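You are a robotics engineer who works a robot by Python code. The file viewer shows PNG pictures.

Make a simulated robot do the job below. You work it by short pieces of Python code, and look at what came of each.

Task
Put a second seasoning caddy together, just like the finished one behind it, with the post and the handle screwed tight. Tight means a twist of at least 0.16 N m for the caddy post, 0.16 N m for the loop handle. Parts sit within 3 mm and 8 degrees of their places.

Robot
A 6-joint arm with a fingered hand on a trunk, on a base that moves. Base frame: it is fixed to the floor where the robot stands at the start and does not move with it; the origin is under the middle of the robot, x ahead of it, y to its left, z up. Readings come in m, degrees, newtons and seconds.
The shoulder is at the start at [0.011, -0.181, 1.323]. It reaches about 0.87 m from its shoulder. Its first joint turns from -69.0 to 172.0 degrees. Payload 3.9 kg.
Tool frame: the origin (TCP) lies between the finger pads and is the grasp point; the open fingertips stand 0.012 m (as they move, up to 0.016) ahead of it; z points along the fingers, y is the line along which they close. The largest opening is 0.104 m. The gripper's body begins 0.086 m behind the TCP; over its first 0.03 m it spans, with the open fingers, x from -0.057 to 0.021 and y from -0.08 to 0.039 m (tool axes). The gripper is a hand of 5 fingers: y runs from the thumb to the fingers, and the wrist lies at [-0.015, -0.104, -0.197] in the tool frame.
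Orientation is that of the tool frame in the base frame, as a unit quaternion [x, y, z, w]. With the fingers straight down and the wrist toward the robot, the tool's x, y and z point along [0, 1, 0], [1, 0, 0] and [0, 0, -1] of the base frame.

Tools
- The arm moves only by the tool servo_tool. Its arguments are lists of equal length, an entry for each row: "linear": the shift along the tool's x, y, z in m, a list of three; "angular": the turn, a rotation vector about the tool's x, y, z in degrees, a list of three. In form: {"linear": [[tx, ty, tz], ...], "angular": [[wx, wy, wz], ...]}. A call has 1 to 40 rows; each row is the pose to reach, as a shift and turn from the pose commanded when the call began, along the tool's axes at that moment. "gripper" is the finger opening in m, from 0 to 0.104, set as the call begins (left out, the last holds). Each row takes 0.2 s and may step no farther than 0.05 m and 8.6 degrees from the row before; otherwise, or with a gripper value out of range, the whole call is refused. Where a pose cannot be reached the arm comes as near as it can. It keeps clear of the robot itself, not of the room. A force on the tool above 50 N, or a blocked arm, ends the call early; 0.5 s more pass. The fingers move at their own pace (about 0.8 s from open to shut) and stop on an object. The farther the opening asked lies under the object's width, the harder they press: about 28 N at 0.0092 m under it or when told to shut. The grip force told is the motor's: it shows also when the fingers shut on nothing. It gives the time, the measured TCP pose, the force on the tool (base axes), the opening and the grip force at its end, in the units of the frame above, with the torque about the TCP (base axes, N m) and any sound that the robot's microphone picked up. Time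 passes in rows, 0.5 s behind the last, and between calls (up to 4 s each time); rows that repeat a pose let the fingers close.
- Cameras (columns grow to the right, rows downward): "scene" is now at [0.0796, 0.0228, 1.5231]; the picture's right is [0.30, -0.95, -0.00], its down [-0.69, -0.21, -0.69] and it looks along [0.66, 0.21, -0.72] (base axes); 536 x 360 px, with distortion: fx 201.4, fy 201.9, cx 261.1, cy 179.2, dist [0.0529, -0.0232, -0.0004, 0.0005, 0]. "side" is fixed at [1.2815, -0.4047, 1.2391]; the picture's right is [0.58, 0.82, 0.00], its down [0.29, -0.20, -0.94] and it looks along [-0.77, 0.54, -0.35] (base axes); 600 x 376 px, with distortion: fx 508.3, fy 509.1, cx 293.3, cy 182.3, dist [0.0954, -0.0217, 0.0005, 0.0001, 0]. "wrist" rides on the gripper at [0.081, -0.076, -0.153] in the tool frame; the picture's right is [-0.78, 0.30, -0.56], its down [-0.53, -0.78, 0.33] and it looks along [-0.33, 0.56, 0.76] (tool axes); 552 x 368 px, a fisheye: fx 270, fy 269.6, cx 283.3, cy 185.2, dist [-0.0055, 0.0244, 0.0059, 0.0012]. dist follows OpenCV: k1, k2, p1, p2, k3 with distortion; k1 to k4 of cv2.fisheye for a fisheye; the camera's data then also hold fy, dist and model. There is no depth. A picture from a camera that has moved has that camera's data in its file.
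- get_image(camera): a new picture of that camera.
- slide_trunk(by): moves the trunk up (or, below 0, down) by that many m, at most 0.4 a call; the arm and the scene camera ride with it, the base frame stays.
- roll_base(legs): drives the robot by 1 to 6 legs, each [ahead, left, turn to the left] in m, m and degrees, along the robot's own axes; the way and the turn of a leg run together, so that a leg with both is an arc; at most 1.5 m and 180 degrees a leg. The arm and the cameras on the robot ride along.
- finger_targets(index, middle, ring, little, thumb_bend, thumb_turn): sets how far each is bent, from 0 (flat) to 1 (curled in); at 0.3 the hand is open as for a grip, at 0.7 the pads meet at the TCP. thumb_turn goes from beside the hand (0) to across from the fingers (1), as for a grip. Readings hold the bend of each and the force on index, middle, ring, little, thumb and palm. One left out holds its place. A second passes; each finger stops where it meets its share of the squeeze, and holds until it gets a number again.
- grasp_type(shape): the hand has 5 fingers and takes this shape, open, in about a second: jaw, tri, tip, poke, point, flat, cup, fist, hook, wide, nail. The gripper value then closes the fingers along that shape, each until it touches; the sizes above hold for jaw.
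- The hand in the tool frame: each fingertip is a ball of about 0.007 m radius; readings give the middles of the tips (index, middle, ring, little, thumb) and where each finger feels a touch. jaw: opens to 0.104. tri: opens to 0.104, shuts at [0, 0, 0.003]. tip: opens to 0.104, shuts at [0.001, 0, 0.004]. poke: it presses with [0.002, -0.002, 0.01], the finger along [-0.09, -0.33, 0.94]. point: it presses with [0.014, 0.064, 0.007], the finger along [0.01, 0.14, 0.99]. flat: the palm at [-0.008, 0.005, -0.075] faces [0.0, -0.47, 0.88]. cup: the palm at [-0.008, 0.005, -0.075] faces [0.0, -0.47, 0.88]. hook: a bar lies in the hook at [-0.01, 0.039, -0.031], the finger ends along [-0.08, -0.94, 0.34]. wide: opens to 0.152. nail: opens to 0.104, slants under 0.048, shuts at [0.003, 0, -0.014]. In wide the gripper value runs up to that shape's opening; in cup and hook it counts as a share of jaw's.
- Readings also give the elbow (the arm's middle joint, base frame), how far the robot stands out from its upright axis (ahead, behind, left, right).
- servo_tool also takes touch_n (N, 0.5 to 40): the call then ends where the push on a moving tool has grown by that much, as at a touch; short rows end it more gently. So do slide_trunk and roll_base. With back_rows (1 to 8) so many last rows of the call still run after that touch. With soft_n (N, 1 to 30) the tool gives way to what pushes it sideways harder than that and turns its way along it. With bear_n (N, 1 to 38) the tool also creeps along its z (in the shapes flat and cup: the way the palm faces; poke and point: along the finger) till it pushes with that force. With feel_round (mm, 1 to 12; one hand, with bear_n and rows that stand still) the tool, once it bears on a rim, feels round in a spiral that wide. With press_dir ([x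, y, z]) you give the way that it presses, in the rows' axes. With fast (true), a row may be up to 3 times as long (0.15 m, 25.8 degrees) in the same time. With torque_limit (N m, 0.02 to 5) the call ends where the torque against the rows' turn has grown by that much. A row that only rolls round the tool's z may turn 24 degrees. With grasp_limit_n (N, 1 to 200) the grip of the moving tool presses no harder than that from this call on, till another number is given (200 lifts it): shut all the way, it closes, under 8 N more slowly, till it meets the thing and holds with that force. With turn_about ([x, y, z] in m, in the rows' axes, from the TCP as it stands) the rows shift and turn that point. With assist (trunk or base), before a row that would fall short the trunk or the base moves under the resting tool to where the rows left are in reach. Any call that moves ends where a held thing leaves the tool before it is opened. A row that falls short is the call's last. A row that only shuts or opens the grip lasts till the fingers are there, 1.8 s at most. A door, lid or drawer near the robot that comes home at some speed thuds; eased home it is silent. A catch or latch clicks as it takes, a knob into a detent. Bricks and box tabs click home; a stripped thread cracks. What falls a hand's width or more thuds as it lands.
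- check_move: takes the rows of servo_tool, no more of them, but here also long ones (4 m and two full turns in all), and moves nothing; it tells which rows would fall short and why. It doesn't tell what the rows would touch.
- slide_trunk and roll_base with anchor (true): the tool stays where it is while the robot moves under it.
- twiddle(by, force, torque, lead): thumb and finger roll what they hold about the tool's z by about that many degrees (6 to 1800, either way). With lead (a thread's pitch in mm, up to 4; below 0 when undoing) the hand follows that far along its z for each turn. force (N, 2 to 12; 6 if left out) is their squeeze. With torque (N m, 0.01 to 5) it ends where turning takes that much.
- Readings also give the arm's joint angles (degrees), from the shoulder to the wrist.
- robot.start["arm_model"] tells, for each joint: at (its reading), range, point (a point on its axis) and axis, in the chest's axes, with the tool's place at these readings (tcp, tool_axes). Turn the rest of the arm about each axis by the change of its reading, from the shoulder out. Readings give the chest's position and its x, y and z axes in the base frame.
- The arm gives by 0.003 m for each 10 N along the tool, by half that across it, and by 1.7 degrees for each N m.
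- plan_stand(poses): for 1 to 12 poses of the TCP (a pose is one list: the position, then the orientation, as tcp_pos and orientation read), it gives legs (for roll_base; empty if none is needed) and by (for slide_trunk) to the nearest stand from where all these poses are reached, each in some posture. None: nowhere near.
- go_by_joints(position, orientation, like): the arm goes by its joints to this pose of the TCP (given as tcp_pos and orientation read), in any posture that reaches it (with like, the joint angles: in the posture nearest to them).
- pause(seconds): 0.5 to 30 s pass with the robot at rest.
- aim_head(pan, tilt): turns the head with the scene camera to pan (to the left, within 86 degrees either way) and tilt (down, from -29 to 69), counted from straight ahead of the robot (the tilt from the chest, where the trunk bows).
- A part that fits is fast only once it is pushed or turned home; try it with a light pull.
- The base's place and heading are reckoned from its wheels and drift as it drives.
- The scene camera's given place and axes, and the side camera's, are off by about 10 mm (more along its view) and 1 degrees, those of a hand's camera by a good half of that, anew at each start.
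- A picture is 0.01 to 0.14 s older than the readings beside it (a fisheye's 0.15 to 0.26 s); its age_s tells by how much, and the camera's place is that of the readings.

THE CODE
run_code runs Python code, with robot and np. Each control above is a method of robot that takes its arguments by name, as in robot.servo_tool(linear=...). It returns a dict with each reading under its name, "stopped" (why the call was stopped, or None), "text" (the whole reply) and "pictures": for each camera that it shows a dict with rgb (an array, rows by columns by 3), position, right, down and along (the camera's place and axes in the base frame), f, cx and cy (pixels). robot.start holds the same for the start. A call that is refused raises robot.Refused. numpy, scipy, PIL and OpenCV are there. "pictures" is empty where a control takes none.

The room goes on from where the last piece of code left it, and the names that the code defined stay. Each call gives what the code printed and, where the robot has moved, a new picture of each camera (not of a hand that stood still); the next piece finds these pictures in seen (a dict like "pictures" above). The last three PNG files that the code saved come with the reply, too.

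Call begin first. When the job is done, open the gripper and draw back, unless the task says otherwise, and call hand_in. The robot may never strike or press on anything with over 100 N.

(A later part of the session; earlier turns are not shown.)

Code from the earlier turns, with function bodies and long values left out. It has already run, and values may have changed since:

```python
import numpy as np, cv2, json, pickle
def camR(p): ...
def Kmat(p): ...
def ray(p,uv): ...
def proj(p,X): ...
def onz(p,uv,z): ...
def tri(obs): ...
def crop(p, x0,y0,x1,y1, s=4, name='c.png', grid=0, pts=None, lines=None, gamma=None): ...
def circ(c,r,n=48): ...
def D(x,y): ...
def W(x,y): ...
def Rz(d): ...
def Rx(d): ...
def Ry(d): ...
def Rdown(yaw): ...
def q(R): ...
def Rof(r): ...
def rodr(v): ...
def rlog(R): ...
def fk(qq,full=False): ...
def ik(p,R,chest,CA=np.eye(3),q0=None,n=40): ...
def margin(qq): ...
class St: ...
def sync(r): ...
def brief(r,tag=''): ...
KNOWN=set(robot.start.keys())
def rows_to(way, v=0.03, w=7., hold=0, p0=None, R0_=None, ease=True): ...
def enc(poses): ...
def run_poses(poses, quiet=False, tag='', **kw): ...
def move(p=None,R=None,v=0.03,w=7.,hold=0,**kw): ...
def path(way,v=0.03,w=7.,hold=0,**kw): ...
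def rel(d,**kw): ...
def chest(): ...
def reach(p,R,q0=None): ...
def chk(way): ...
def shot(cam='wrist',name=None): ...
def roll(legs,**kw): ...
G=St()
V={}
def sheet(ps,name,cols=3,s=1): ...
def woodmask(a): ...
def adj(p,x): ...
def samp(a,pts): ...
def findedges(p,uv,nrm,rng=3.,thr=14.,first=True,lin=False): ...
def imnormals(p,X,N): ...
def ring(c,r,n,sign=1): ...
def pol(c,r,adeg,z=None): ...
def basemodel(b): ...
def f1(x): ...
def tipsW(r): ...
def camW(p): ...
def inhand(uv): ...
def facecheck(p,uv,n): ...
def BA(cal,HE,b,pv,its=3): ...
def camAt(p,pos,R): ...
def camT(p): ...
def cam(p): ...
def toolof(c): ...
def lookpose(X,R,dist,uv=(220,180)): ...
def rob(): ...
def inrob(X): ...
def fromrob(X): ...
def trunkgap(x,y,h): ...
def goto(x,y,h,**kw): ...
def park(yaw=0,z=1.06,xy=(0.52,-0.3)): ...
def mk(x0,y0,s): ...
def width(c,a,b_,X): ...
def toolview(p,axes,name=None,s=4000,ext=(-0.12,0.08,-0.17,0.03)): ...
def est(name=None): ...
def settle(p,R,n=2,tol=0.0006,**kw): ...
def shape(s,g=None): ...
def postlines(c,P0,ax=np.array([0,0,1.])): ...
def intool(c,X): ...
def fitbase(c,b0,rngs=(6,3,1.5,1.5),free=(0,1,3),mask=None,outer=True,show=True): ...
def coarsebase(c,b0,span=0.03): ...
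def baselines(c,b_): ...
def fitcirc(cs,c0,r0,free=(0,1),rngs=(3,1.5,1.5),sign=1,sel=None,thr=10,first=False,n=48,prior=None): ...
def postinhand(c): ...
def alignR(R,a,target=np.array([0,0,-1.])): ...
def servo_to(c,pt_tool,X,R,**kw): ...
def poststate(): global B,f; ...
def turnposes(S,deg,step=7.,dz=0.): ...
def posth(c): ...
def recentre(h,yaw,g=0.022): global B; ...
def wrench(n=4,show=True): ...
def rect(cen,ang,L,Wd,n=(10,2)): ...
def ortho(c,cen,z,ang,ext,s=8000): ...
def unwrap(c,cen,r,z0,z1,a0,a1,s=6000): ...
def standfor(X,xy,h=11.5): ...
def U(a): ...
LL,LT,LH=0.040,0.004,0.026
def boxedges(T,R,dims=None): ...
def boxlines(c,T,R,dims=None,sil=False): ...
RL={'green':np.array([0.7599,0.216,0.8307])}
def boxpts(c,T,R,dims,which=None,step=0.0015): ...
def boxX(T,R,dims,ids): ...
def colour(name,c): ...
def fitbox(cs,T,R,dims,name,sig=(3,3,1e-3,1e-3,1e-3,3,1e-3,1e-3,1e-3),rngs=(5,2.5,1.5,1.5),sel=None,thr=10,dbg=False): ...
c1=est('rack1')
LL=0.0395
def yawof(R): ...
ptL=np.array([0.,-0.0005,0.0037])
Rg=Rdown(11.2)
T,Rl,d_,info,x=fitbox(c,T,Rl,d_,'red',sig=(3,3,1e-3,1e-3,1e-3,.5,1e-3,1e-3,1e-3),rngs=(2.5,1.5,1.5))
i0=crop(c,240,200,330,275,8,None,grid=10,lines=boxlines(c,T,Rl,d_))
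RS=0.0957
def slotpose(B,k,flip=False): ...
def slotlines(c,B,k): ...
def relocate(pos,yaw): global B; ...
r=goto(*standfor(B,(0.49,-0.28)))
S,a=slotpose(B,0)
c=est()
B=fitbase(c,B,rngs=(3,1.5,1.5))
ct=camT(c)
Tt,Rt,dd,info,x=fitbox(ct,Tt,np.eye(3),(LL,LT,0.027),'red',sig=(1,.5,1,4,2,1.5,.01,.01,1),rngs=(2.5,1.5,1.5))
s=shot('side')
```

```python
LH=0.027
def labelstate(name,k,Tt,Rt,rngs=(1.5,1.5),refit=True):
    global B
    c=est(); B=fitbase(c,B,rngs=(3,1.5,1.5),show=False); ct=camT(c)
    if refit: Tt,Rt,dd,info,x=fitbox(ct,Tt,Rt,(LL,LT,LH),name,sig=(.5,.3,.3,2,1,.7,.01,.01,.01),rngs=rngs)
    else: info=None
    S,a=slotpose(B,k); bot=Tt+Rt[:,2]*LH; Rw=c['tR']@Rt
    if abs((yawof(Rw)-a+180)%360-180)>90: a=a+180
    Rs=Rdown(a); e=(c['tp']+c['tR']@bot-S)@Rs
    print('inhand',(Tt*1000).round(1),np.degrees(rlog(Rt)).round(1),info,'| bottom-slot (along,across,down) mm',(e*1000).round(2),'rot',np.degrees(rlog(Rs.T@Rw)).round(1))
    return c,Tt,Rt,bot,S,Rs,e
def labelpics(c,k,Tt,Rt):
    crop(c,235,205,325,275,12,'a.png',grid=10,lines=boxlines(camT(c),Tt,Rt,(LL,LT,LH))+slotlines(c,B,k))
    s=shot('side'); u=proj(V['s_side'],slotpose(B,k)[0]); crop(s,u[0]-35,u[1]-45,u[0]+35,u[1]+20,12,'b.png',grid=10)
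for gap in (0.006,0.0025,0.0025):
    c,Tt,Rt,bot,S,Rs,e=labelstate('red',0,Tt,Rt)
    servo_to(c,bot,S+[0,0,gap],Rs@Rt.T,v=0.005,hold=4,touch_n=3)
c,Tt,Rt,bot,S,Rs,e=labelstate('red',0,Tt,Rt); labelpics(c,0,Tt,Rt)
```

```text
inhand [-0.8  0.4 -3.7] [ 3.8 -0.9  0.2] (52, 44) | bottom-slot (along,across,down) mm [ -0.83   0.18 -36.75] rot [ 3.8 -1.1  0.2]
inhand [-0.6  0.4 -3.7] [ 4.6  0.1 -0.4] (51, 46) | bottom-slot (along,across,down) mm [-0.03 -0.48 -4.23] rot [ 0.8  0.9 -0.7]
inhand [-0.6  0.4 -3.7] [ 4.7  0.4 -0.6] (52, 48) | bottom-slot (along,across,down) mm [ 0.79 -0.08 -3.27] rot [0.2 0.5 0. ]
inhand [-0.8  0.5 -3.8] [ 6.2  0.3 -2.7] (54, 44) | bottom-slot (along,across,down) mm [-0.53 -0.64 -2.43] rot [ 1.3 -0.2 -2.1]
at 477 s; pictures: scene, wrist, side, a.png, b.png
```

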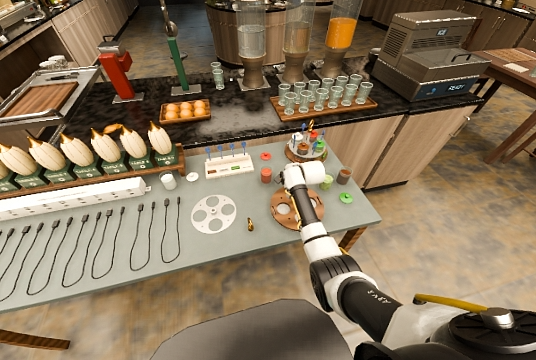

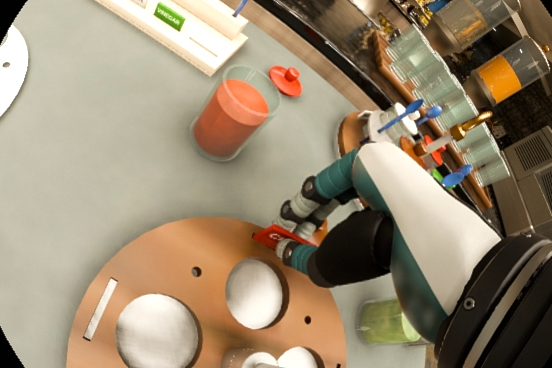

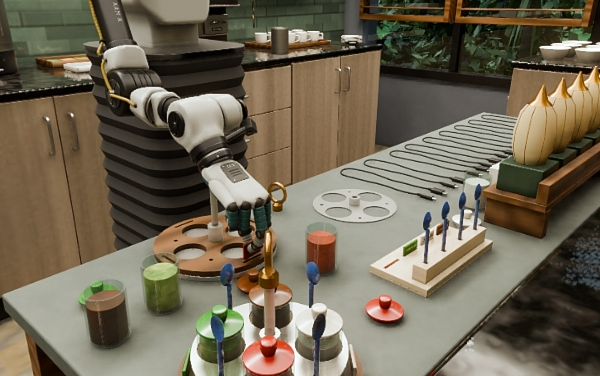

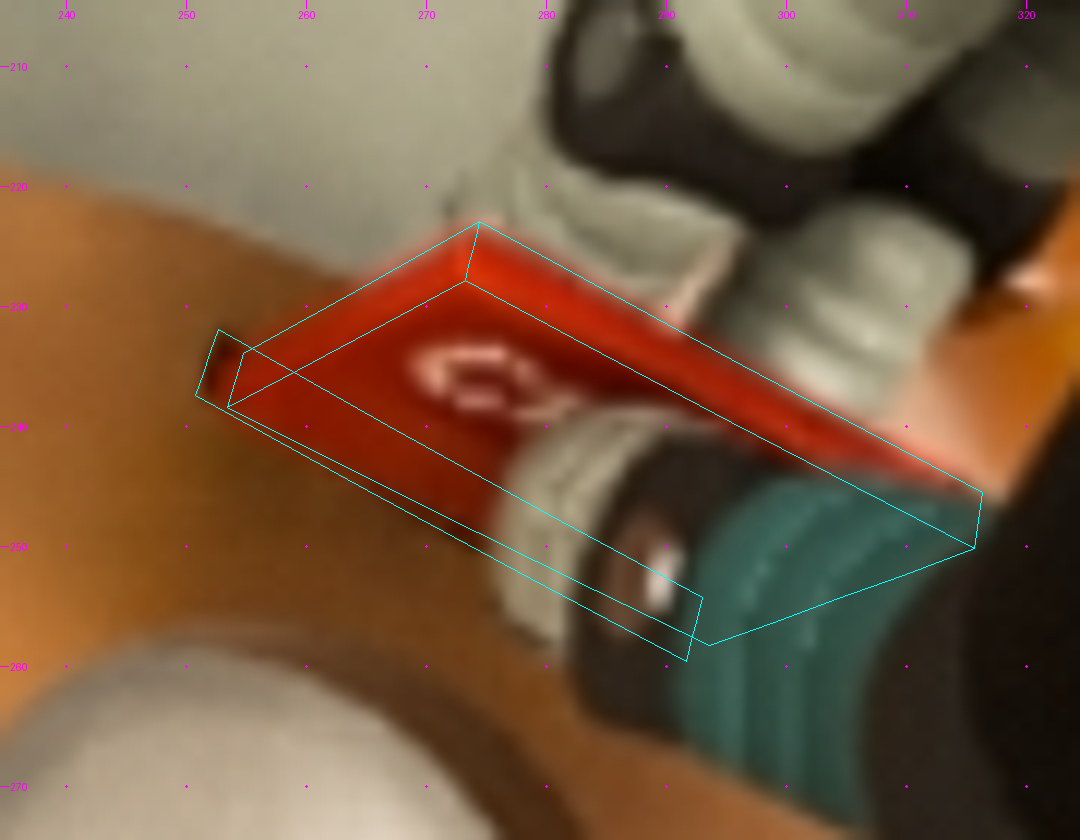

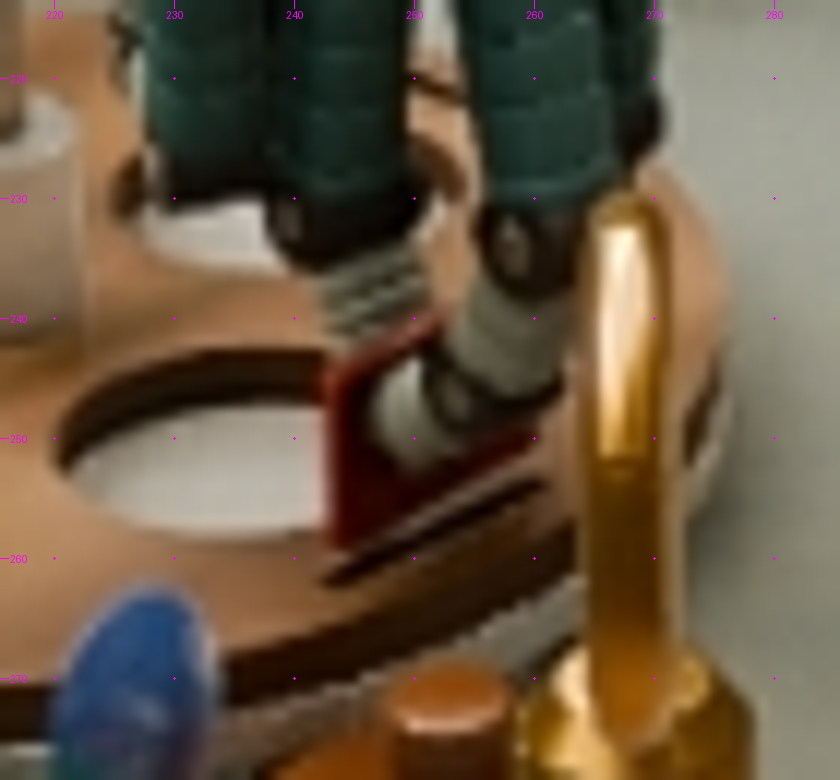

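```python
KNOWN|={'touch',"joints allow a turn about the tool's z of"}
_brief=brief
def brief(r,tag=''):
    R=Rof(r); ex=''.join(' | %s: %s'%(k,r[k]) for k in r if k not in KNOWN and not k.startswith('stopped'))
    print(tag,'t%.0f'%r['clock'],'p',np.array(r['tcp_pos']),'yaw%.1f'%yawof(R),'F',r['contact_force'],'w',r['gripper_width'],'ff',r.get('finger forces'),'STOP:%s'%r['stopped'][:60] if r['stopped'] else '',ex)
z0=G.last['tcp_pos'][2]
r=move(G.p+[0,0,-0.012],v=0.0006,touch_n=2.0,hold=2); print('dz',r['tcp_pos'][2]-z0)
wrench(2)
c,Tt,Rt,bot,S,Rs,e=labelstate('red',0,Tt,Rt); labelpics(c,0,Tt,Rt)
```

```text
!! err 0.0079 0.1
 t480 p [ 0.625  -0.0252  0.8431] yaw10.7 F [0.1, -0.6, 0.8] w 0.0 ff [3.4, 2.9, 0.1, 0.0, 6.5, 0.0] STOP:stopped in row 10: the force on the tool changed by as much  
dz -0.0030000000000000027
F [ 0.03 -0.23  0.49] M [-0.01  -0.02  -0.005] Mz about axis -0.027 ff [3.5, 2.9, 0.1, 0.0, 6.3, 0.0] w 0.0 
inhand [-0.5 -0.1 -3.6] [ 4.5  2.2 -3.1] (50, 43) | bottom-slot (along,across,down) mm [0.58 0.28 1.13] rot [-0.4  1.7 -2.7]
at 481 s; pictures: scene, wrist, side, a.png, b.png
```

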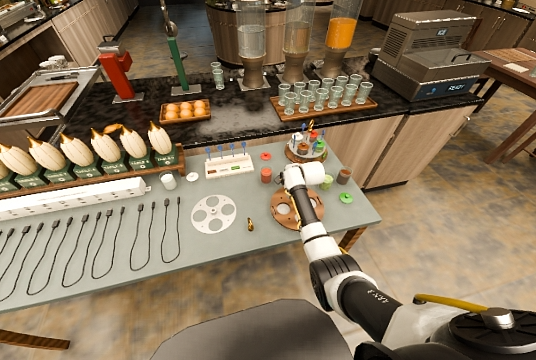

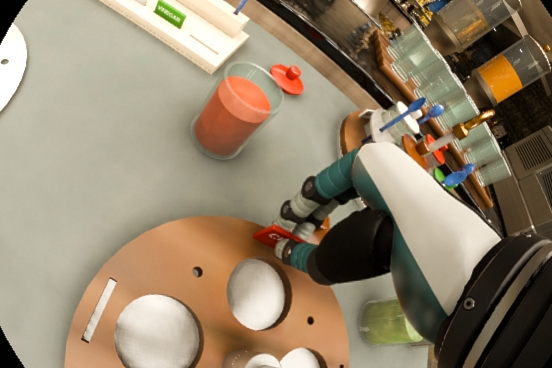

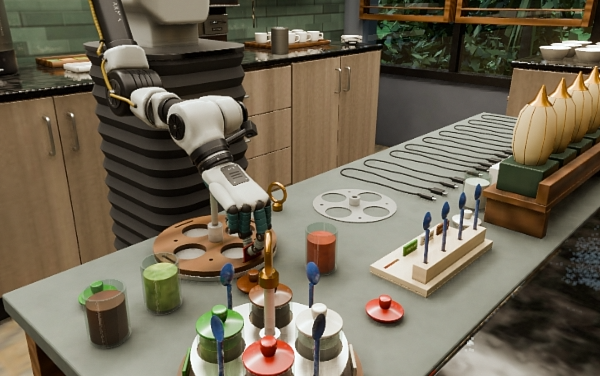

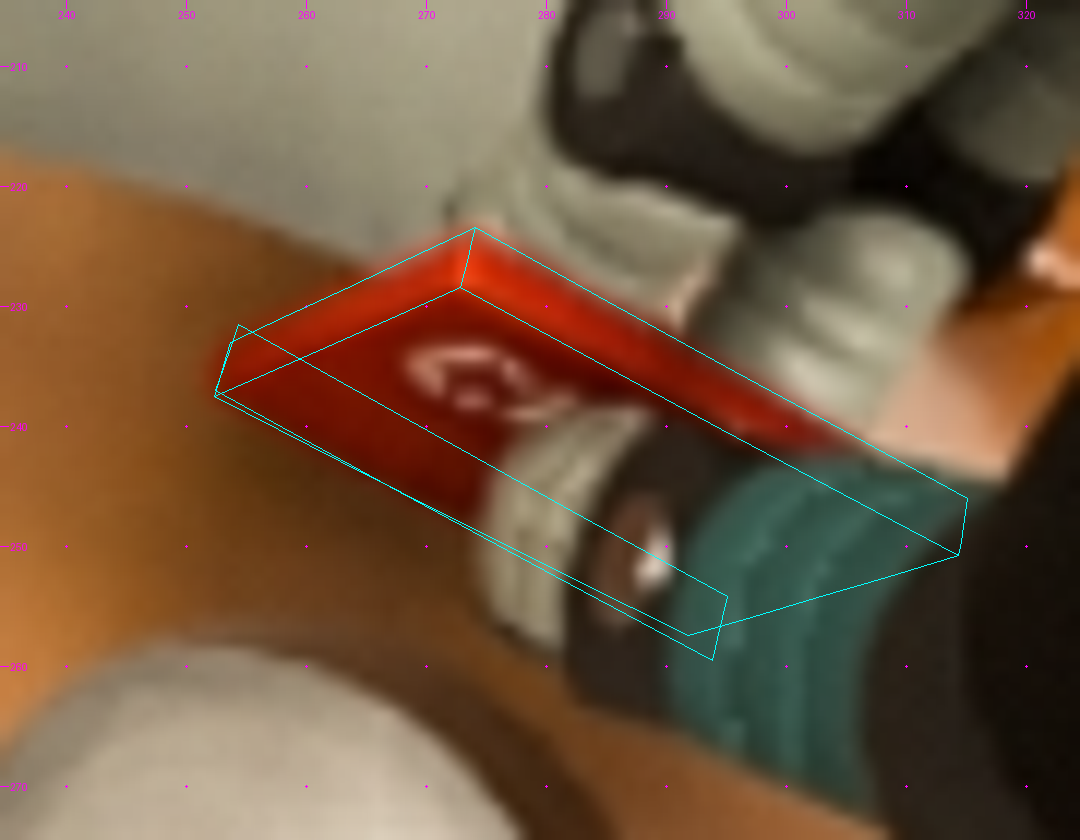

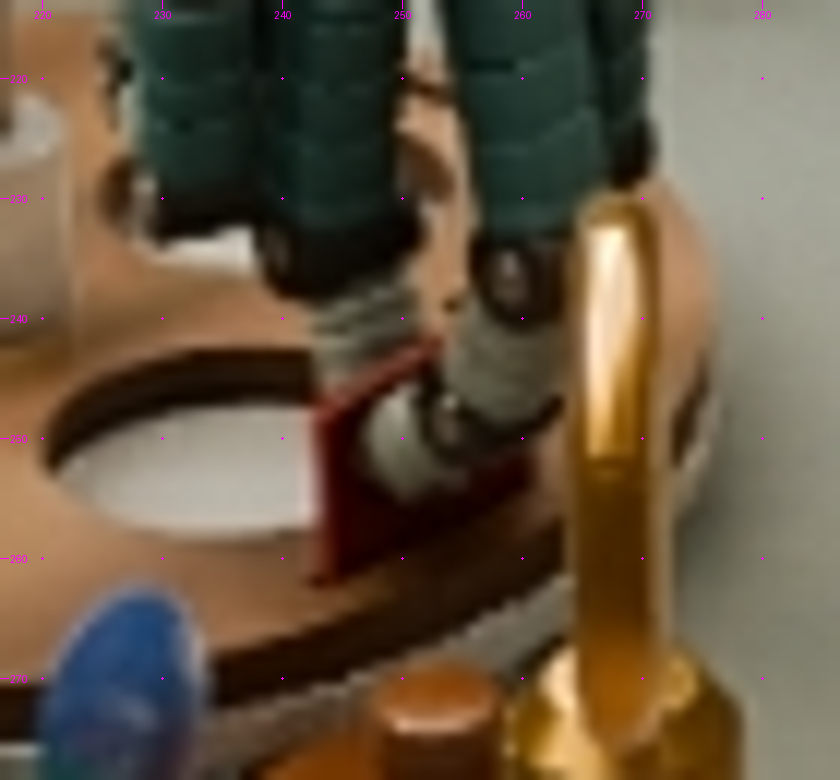

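```python
def retry(d_along,d_across,Rs,dyaw=0.,lift=0.002,depth=0.011,tn=2.0):
    z0=G.last['tcp_pos'][2]
    move(G.p+[0,0,lift],hold=1,quiet=True)
    move(G.p+Rs@[d_along/1000,d_across/1000,0],Rz(dyaw)@G.R,hold=3,quiet=True)
    r=move(G.p+[0,0,-lift-depth],v=0.0006,touch_n=tn,hold=2,quiet=True); print('dz %.1f'%((r['tcp_pos'][2]-z0)*1000),r['tcp_pos'],r['contact_force'],bool(r['stopped']))
    return r
r=retry(-1.0,0,Rs,dyaw=0.4)
wrench(2)
c,Tt,Rt,bot,S,Rs,e=labelstate('red',0,Tt,Rt); labelpics(c,0,Tt,Rt)
```

```text
!! err 0.0023 0.3
dz -9.6 [0.6252, -0.0281, 0.8334] [0.4, 0.3, -0.1] True
F [-0.03  0.06  0.38] M [ 0.01  0.01 -0.02] Mz about axis -0.014 ff [3.8, 3.0, 0.1, 0.0, 6.4, 0.0] w 0.0011 
inhand [-0.2  0.2 -3.6] [ 5.4  3.  -2.1] (33, 28) | bottom-slot (along,across,down) mm [ 0.23 -0.19 10.68] rot [ 0.8  2.2 -2.3]
at 488 s; pictures: scene, wrist, side, a.png, b.png
```

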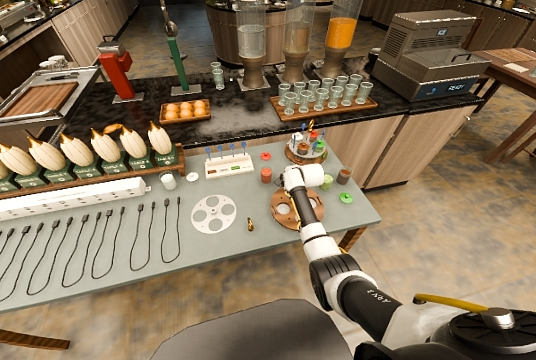

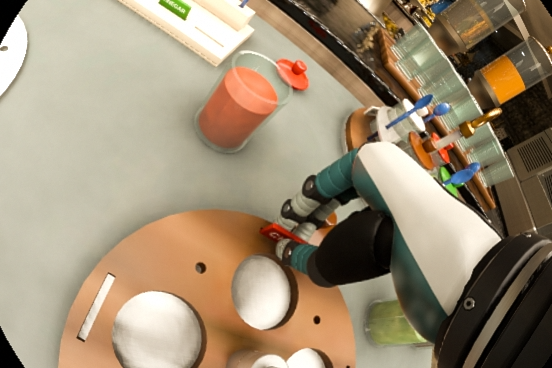

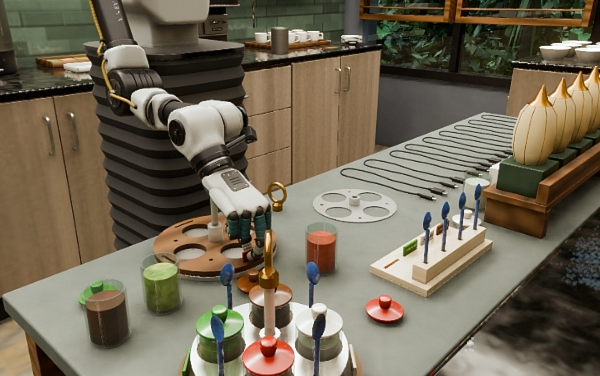

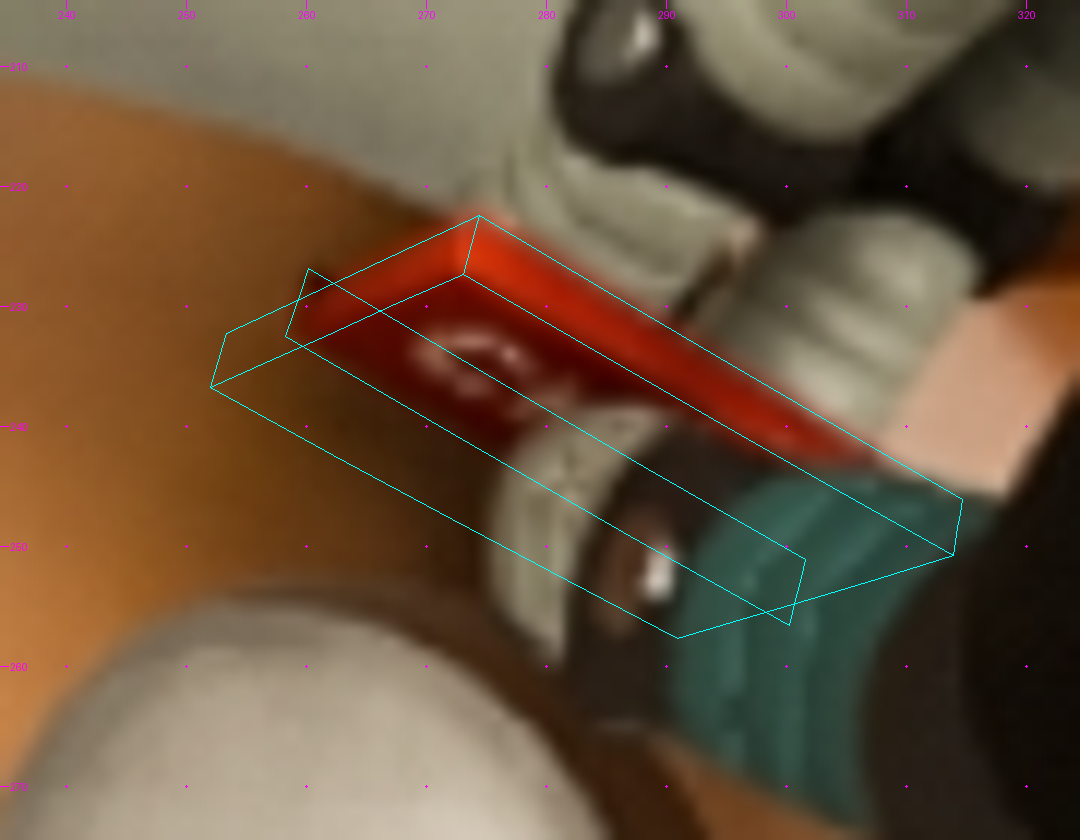

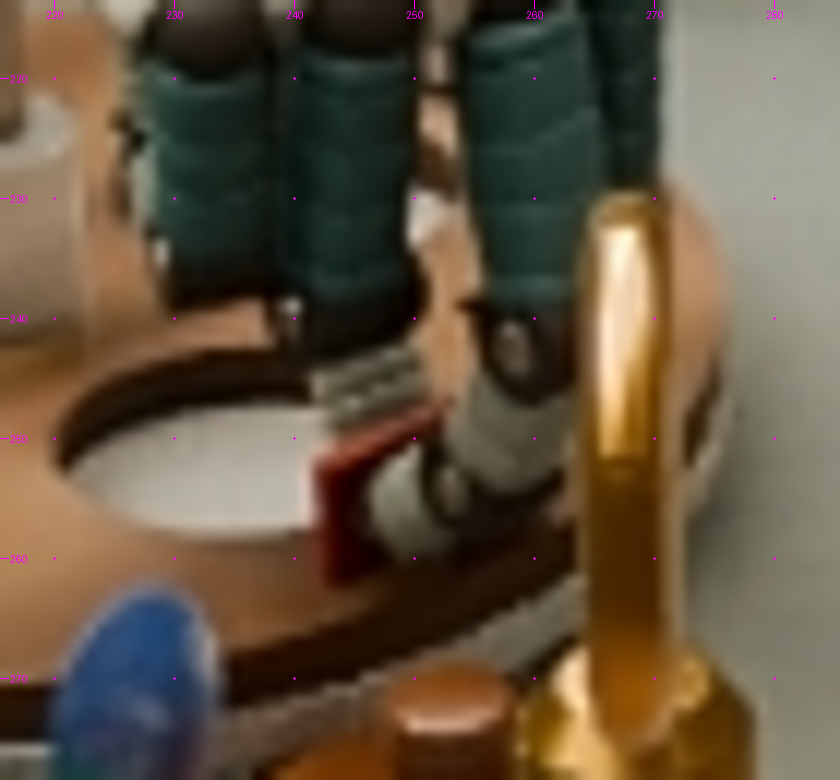

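```python
r=move(gripper=0.012,hold=5)
rel([0,0,0.02],v=0.003,quiet=True); rel([0,0,0.03],v=0.01,hold=4,quiet=True)
def checklabel(name,k,c=None):
    global B
    if c is None: c=est(); B=fitbase(c,B,rngs=(3,1.5,1.5))
    S,a=slotpose(B,k); T=S+[0,0,0.018]; u=proj(c,T)
    crop(c,u[0]-40,u[1]-30,u[0]+40,u[1]+30,12,'a.png',grid=10,lines=boxlines(c,T,Rdown(a),(LL,LT,0.018)))
checklabel('red',0)
rel([0,0,0.13],v=0.02,quiet=True)
ps=[]
for k,yaws in ((2,(11,)),(1,(101,-79)),(3,(101,-79))):
  for yaw in yaws:
    S,a=slotpose(B,k)
    print('slot',k,'yaw',yaw)
    for hd in (-10,11.5,35):
      best=[]
      for xy in [(x,y) for x in (0.42,0.47,0.52,0.57,0.62) for y in (-0.1,-0.15,-0.2,-0.25,-0.3,-0.35,-0.4)]:
        if trunkgap(*standfor(S,xy,hd))<0.045: continue
        ms=[]
        for z in (0.835,1.0):
            qq,e=ik([xy[0],xy[1],z],Rdown(yaw-hd),np.array([-0.028,0,1.322]),n=30); ms.append((margin(qq) if e<1 else -99, qq[1]))
        best.append((round(min(m[0] for m in ms)),round(min(m[1] for m in ms)),xy))
      print('   hd',hd,sorted(best,reverse=True)[:3])
```

```text
t490 p [ 0.6252 -0.028   0.8334] yaw11.2 F [-1.3, 0.1, 0.2] w 0.012 ff [0.0, 0.0, 0.0, 0.0, 0.0, 0.0]   | mean force: [0.11, 0.08, 0.32]
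base [ 0.5306 -0.0442  0.8206 10.9325] n 112 med res 0.24 inl 95
slot 2 yaw 11
   hd -10 [(38, 34, (0.47, -0.4)), (35, 28, (0.52, -0.4)), (34, 17, (0.62, -0.35))]
   hd 11.5 [(38, 18, (0.62, -0.4)), (36, 13, (0.62, -0.35)), (35, 24, (0.52, -0.4))]
   hd 35 [(36, 13, (0.62, -0.4)), (33, 16, (0.57, -0.4)), (32, 9, (0.62, -0.35))]
slot 1 yaw 101
   hd -10 [(-99, 19, (0.57, -0.4)), (-99, 19, (0.52, -0.35)), (-99, 17, (0.62, -0.4))]
   hd 11.5 [(7, 30, (0.42, -0.35)), (6, 26, (0.42, -0.3)), (6, -2, (0.57, -0.1))]
   hd 35 [(28, 39, (0.42, -0.4)), (28, 35, (0.42, -0.35)), (25, 29, (0.42, -0.3))]
slot 1 yaw -79
   hd -10 [(23, 8, (0.57, -0.4)), (20, 3, (0.57, -0.35)), (19, -2, (0.62, -0.3))]
   hd 11.5 [(16, 6, (0.57, -0.4)), (13, 2, (0.57, -0.35)), (11, -4, (0.57, -0.3))]
   hd 35 [(1, 6, (0.52, -0.4)), (-99, 9, (0.42, -0.4)), (-99, 7, (0.47, -0.4))]
slot 3 yaw 101
   hd -10 [(-99, 19, (0.57, -0.4)), (-99, 19, (0.52, -0.35)), (-99, 17, (0.62, -0.4))]
   hd 11.5 [(7, 30, (0.42, -0.35)), (6, 26, (0.42, -0.3)), (6, -2, (0.57, -0.1))]
   hd 35 [(28, 39, (0.42, -0.4)), (28, 35, (0.42, -0.35)), (25, 29, (0.42, -0.3))]
slot 3 yaw -79
   hd -10 [(23, 8, (0.57, -0.4)), (20, 3, (0.57, -0.35)), (19, -2, (0.62, -0.3))]
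   hd 11.5 [(16, 6, (0.57, -0.4)), (13, 2, (0.57, -0.35)), (11, -4, (0.57, -0.3))]
   hd 35 [(1, 6, (0.52, -0.4)), (-99, 9, (0.42, -0.4)), (-99, 7, (0.47, -0.4))]
at 495 s; pictures: scene, wrist, side, a.png
```

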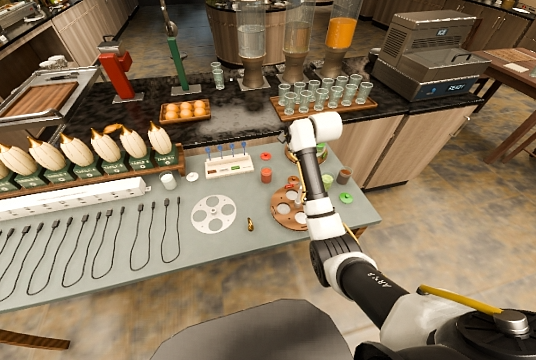

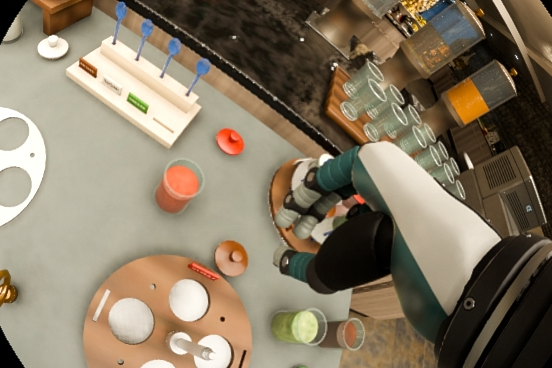

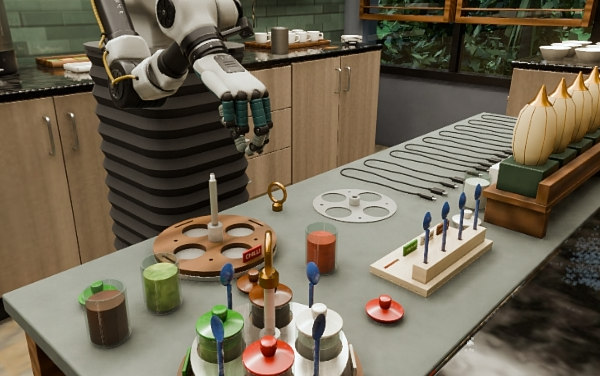

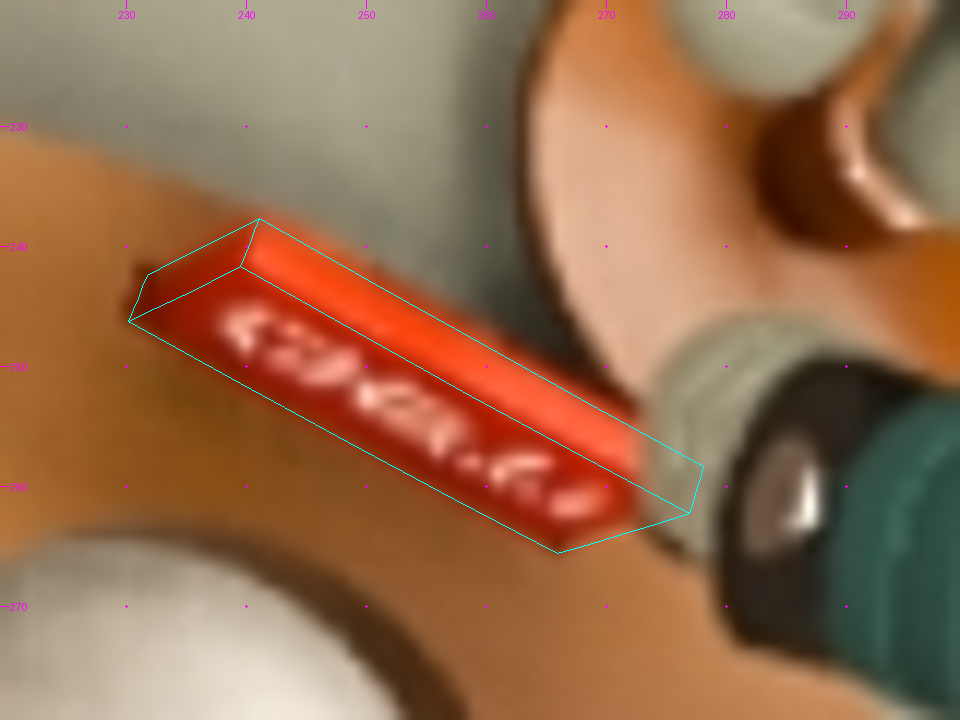

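```python
SIGXY=(3,3,1e-3,1e-3,1e-3,.5,1e-3,1e-3,1e-3)
def look_label(name):
    park(z=1.03,xy=(0.55,-0.28))
    goto(*standfor(RL[name],(0.61,-0.28)))
    move(RL[name]+[-0.035,-0.035,0.12],Rdown(11),v=0.02,hold=4,quiet=True)
    return est()
def pick_label(name,T):
    Rg=Rdown(11.1); d_=(LL,LT,0.018); Rl=Rg
    move(T+[0,0,0.035]-0.006*U(11),Rg,v=0.012,hold=4,gripper=0.012,quiet=True)
    c=est(); T,Rl,d_,info,x=fitbox(c,T,Rg,d_,name,sig=SIGXY,rngs=(4,2.5,1.5,1.5),thr=10 if name!='white' else 5); print(T,yawof(Rl),info,x[:2])
    i0=crop(c,220,200,320,280,6,None,lines=boxlines(c,T,Rl,d_))
    assert info[1]>20 and np.abs(x[:2]).max()<3.5
    servo_to(c,ptL,T+[0,0,0.011],Rg,hold=4)
    c=est(); T,Rl,d_,info,x=fitbox(c,T,Rg,d_,name,sig=SIGXY,rngs=(2.5,1.5,1.5),thr=10 if name!='white' else 5); print(T,info,intool(c,T)*1000)
    i1=crop(c,220,200,320,280,6,None,lines=boxlines(c,T,Rl,d_))
    r=servo_to(c,ptL,T+[0,0,-0.006],Rg,v=0.003,hold=4,touch_n=2.5,quiet=False)
    assert not r['stopped']
    c=est(); T,Rl,d_,info,x=fitbox(c,T,Rg,d_,name,sig=SIGXY,rngs=(2.5,1.5,1.5),thr=10 if name!='white' else 5); Tt=intool(c,T); print(T,info,Tt*1000)
    i2=crop(c,220,200,320,280,6,None,lines=boxlines(c,T,Rl,d_))
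    r=move(gripper=0.0,grasp_limit_n=7,hold=8)
    r=rel([0,0,0.016],v=0.002,hold=2); print(r.get('touch'))
    rel(-0.012*U(11)+[0,0,0.01],v=0.005,quiet=True); rel(-0.02*U(11)+[0,0,0.03],v=0.01,quiet=True,hold=4)
    c=est(); ct=camT(c); Tt[1]=0.0002
    Tt,Rt,dd,info,x=fitbox(ct,Tt,np.eye(3),(LL,LT,LH),name,sig=(1,.5,.5,4,1.5,.7,.01,.01,.01),rngs=(2.5,1.5,1.5)); print(Tt*1000,np.degrees(rlog(Rt)),info)
    i3=crop(c,220,200,320,280,6,None,lines=boxlines(ct,Tt,Rt,dd)); sheet([i0,i1,i2,i3],'a.png',2)
    return Tt,Rt
LH=0.026
off=np.array([0.7665,0.1607,0.831])-RL['red']
for n in RL: RL[n]=RL[n]+off
c=look_label('green')
T,Rl,d_,info,x=fitbox(c,RL['green'],Rdown(11),(LL,LT,0.018),'green',sig=(6,6)+SIGXY[2:],rngs=(8,5,2.5,1.5)); print(T,info,x)
crop(c,130,130,300,280,6,'b.png',grid=10,lines=boxlines(c,T,Rl,d_))
assert info[1]>40
Tt,Rt=pick_label('green',T)
```

```text
t496 p [ 0.5862 -0.0402  1.0299] yaw11.3 F [-0.4, 0.0, 0.8] w 0.012 ff [0.0, 0.1, 0.1, 0.0, 0.0, 0.0]  
roll t499 p [0.702  0.2039 1.0294] yaw11.4 F [0.4, -0.1, -0.9] w 0.012 ff [0.0, 0.1, 0.0, 0.0, 0.1, 0.1]  
  base [0.1054, 0.368, 11.3] q [29.0, 9.7, 0.0, 102.4, 9.6, -94.0, 1.9]
[0.7543 0.2151 0.831 ] (73, 69) [ 0.7374 -1.5517  0.      0.      0.      0.1037 -0.      0.      0.    ]
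[0.7556 0.2149 0.831 ] 10.540023481114623 (55, 54) [-0.4602  1.2185]
[0.7547 0.2149 0.831 ] (43, 42) [ 0.9531 -1.8438 12.9939]
 t507 p [0.7551 0.2149 0.8289] yaw11.0 F [-0.2, -0.5, 1.5] w 0.012 ff [0.0, 0.0, 0.0, 0.1, 0.0, 0.0]   | mean force: [0.12, 0.02, -0.18]
[0.7551 0.215  0.831 ] (61, 46) [-0.0622 -0.2765 -2.2706]
 t510 p [0.7552 0.2149 0.829 ] yaw11.0 F [0.1, 0.0, 0.3] w 0.0004 ff [3.2, 2.8, 0.1, 0.1, 5.6, 0.0]   | mean force: [0.38, -0.01, 0.02]
 t512 p [0.7562 0.2162 0.8439] yaw11.0 F [0.7, -0.3, 0.3] w 0.0004 ff [3.0, 2.8, 0.0, 0.0, 5.8, 0.1]   | mean force: [-0.42, -0.14, -0.29]
[[0.0093, 0.0012, 0.0046], [-0.0081, 0.001, 0.0041], None, None, [-0.0003, -0.0028, 0.0028]]
[-0.5339 -0.395  -2.0461] [ 0.467   0.6625 -0.4733] (49, 47)
at 515 s; pictures: scene, wrist, side, b.png, a.png
```

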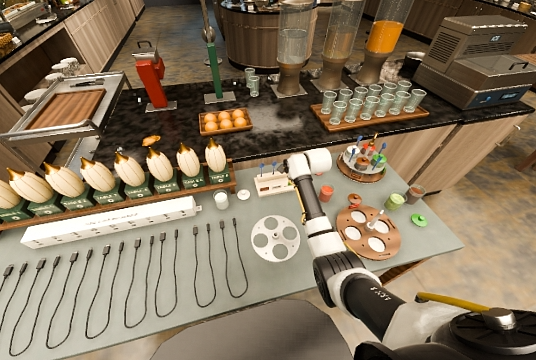

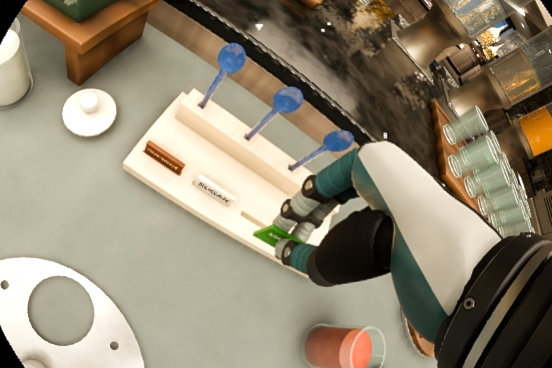

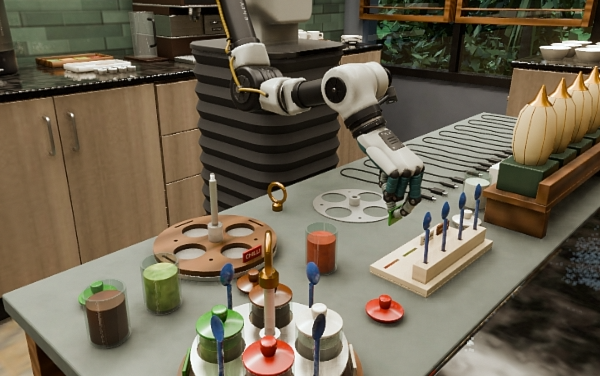

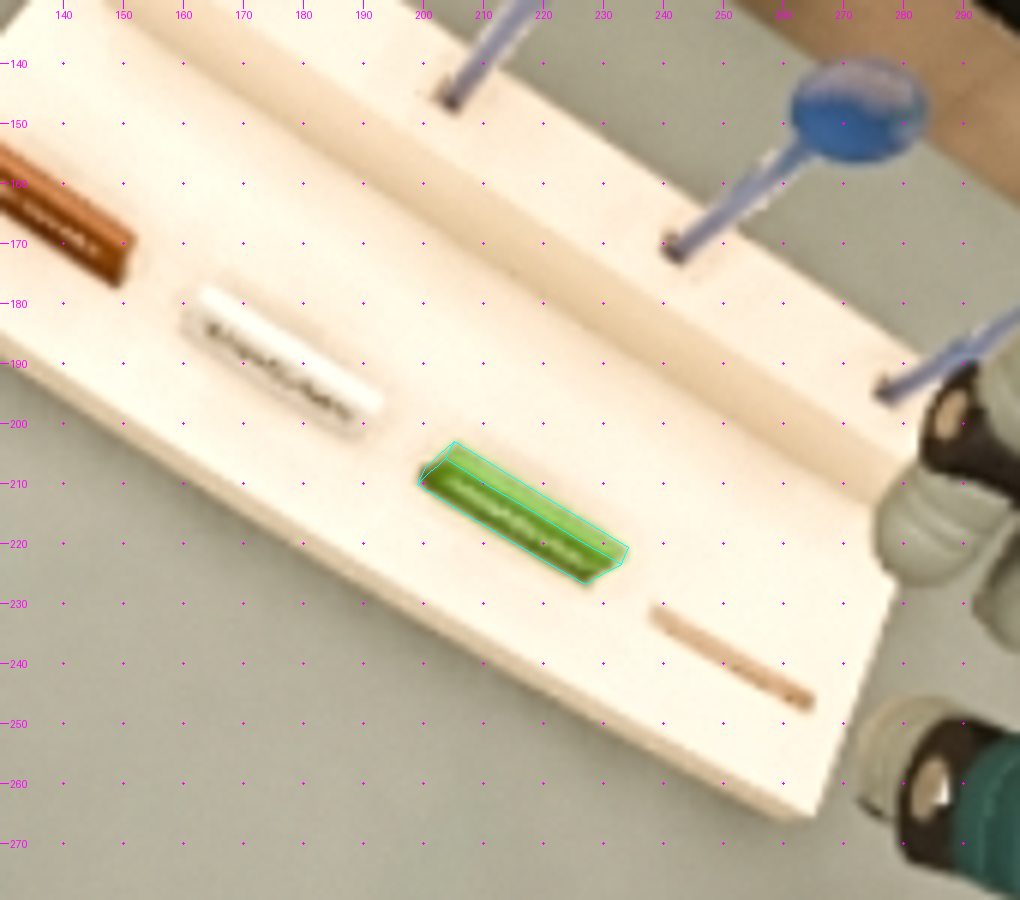

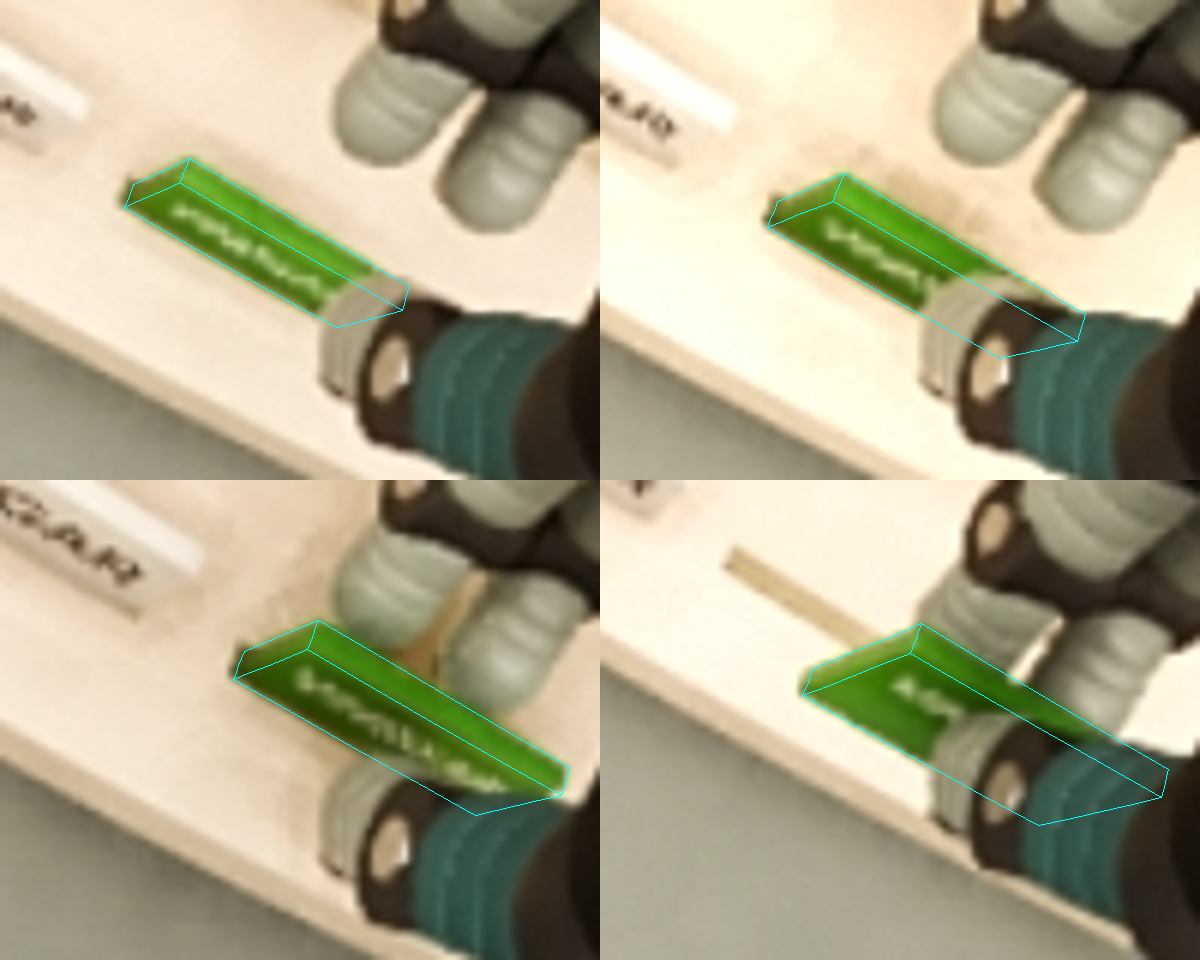

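```python
def to_slot(name,k,yawoff,xy,hd,Tt,Rt,view):
    global B
    rel([0,0,1.03-G.p[2]],v=0.02,quiet=True); park(z=1.03,xy=(0.53,-0.3))
    S,a=slotpose(B,k); goto(*standfor(S,xy,hd))
    yaw=a+yawoff
    c=relocate(B[:3]+view,yaw-20 if yaw>60 else yaw)
    S,a=slotpose(B,k); way=[(S+[0,0,0.18],Rdown(yaw)),(S+[0,0,0.05],Rdown(yaw))]
    print(chk(way+[(S+[0,0,0.012],Rdown(yaw))]))
    move(*way[0],v=0.02,quiet=True); move(*way[1],v=0.012,hold=4,touch_n=4)
    for gap in (0.007,0.003):
        c,Tt1,Rt1,bot,S,Rs,e=labelstate(name,k,Tt,Rt)
        if gap==0.007: Tt,Rt=Tt1,Rt1
        bot=Tt+Rt[:,2]*LH
        servo_to(c,bot,S+[0,0,gap],Rs@Rt.T,v=0.005,hold=4,touch_n=3)
    c,Tt1,Rt1,bot,S,Rs,e=labelstate(name,k,Tt,Rt); labelpics(c,k,Tt1,Rt1)
    return Tt,Rt,Rs,e
Tt,Rt,Rs,e=to_slot('green',3,-180,(0.46,-0.33),35,Tt,Rt,np.array([0.06,-0.05,0.18]))
```

```text
t518 p [0.6825 0.1766 1.0299] yaw11.4 F [-0.1, -0.2, 0.1] w 0.0 ff [3.1, 2.9, 0.0, 0.0, 6.0, 0.0]  
roll t522 p [ 0.5889 -0.0787  1.0304] yaw35.6 F [0.0, 0.2, -0.6] w 0.0009 ff [2.9, 2.7, 0.0, 0.0, 5.5, 0.0]  
  base [-0.0113, -0.1358, 35.5] q [25.0, 15.7, 0.0, 107.7, 15.4, -94.8, 4.6]
base [ 0.5321 -0.0538  0.8206 11.158 ] n 216 med res 0.15 inl 193
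(np.float64(0.0), np.float64(20.0), array([ 17.,  29.,   0.,  78.,  63., -84., -71.]))
 t532 p [ 0.5507 -0.1473  0.8697] yaw100.9 F [-0.4, 0.1, 0.1] w 0.0 ff [3.2, 2.5, 0.1, 0.0, 5.6, 0.0]   | mean force: [0.1, 0.09, 0.04]
inhand [-0.9 -0.7 -2. ] [ 3.1 -0.2 -2.7] (49, 42) | bottom-slot (along,across,down) mm [ -1.07   0.27 -25.04] rot [ 2.9 -0.2 -2.4]
inhand [-0.5 -1.  -1.8] [ 2.8  1.2 -2.8] (47, 40) | bottom-slot (along,across,down) mm [ 0.95 -0.33 -8.  ] rot [-0.4  1.2 -0.5]
inhand [-0.4 -1.  -1.8] [ 2.3  0.7 -2.8] (48, 40) | bottom-slot (along,across,down) mm [ 0.92  1.44 -2.  ] rot [-0.7  0.9  0.2]
at 536 s; pictures: scene, wrist, side, a.png, b.png
```

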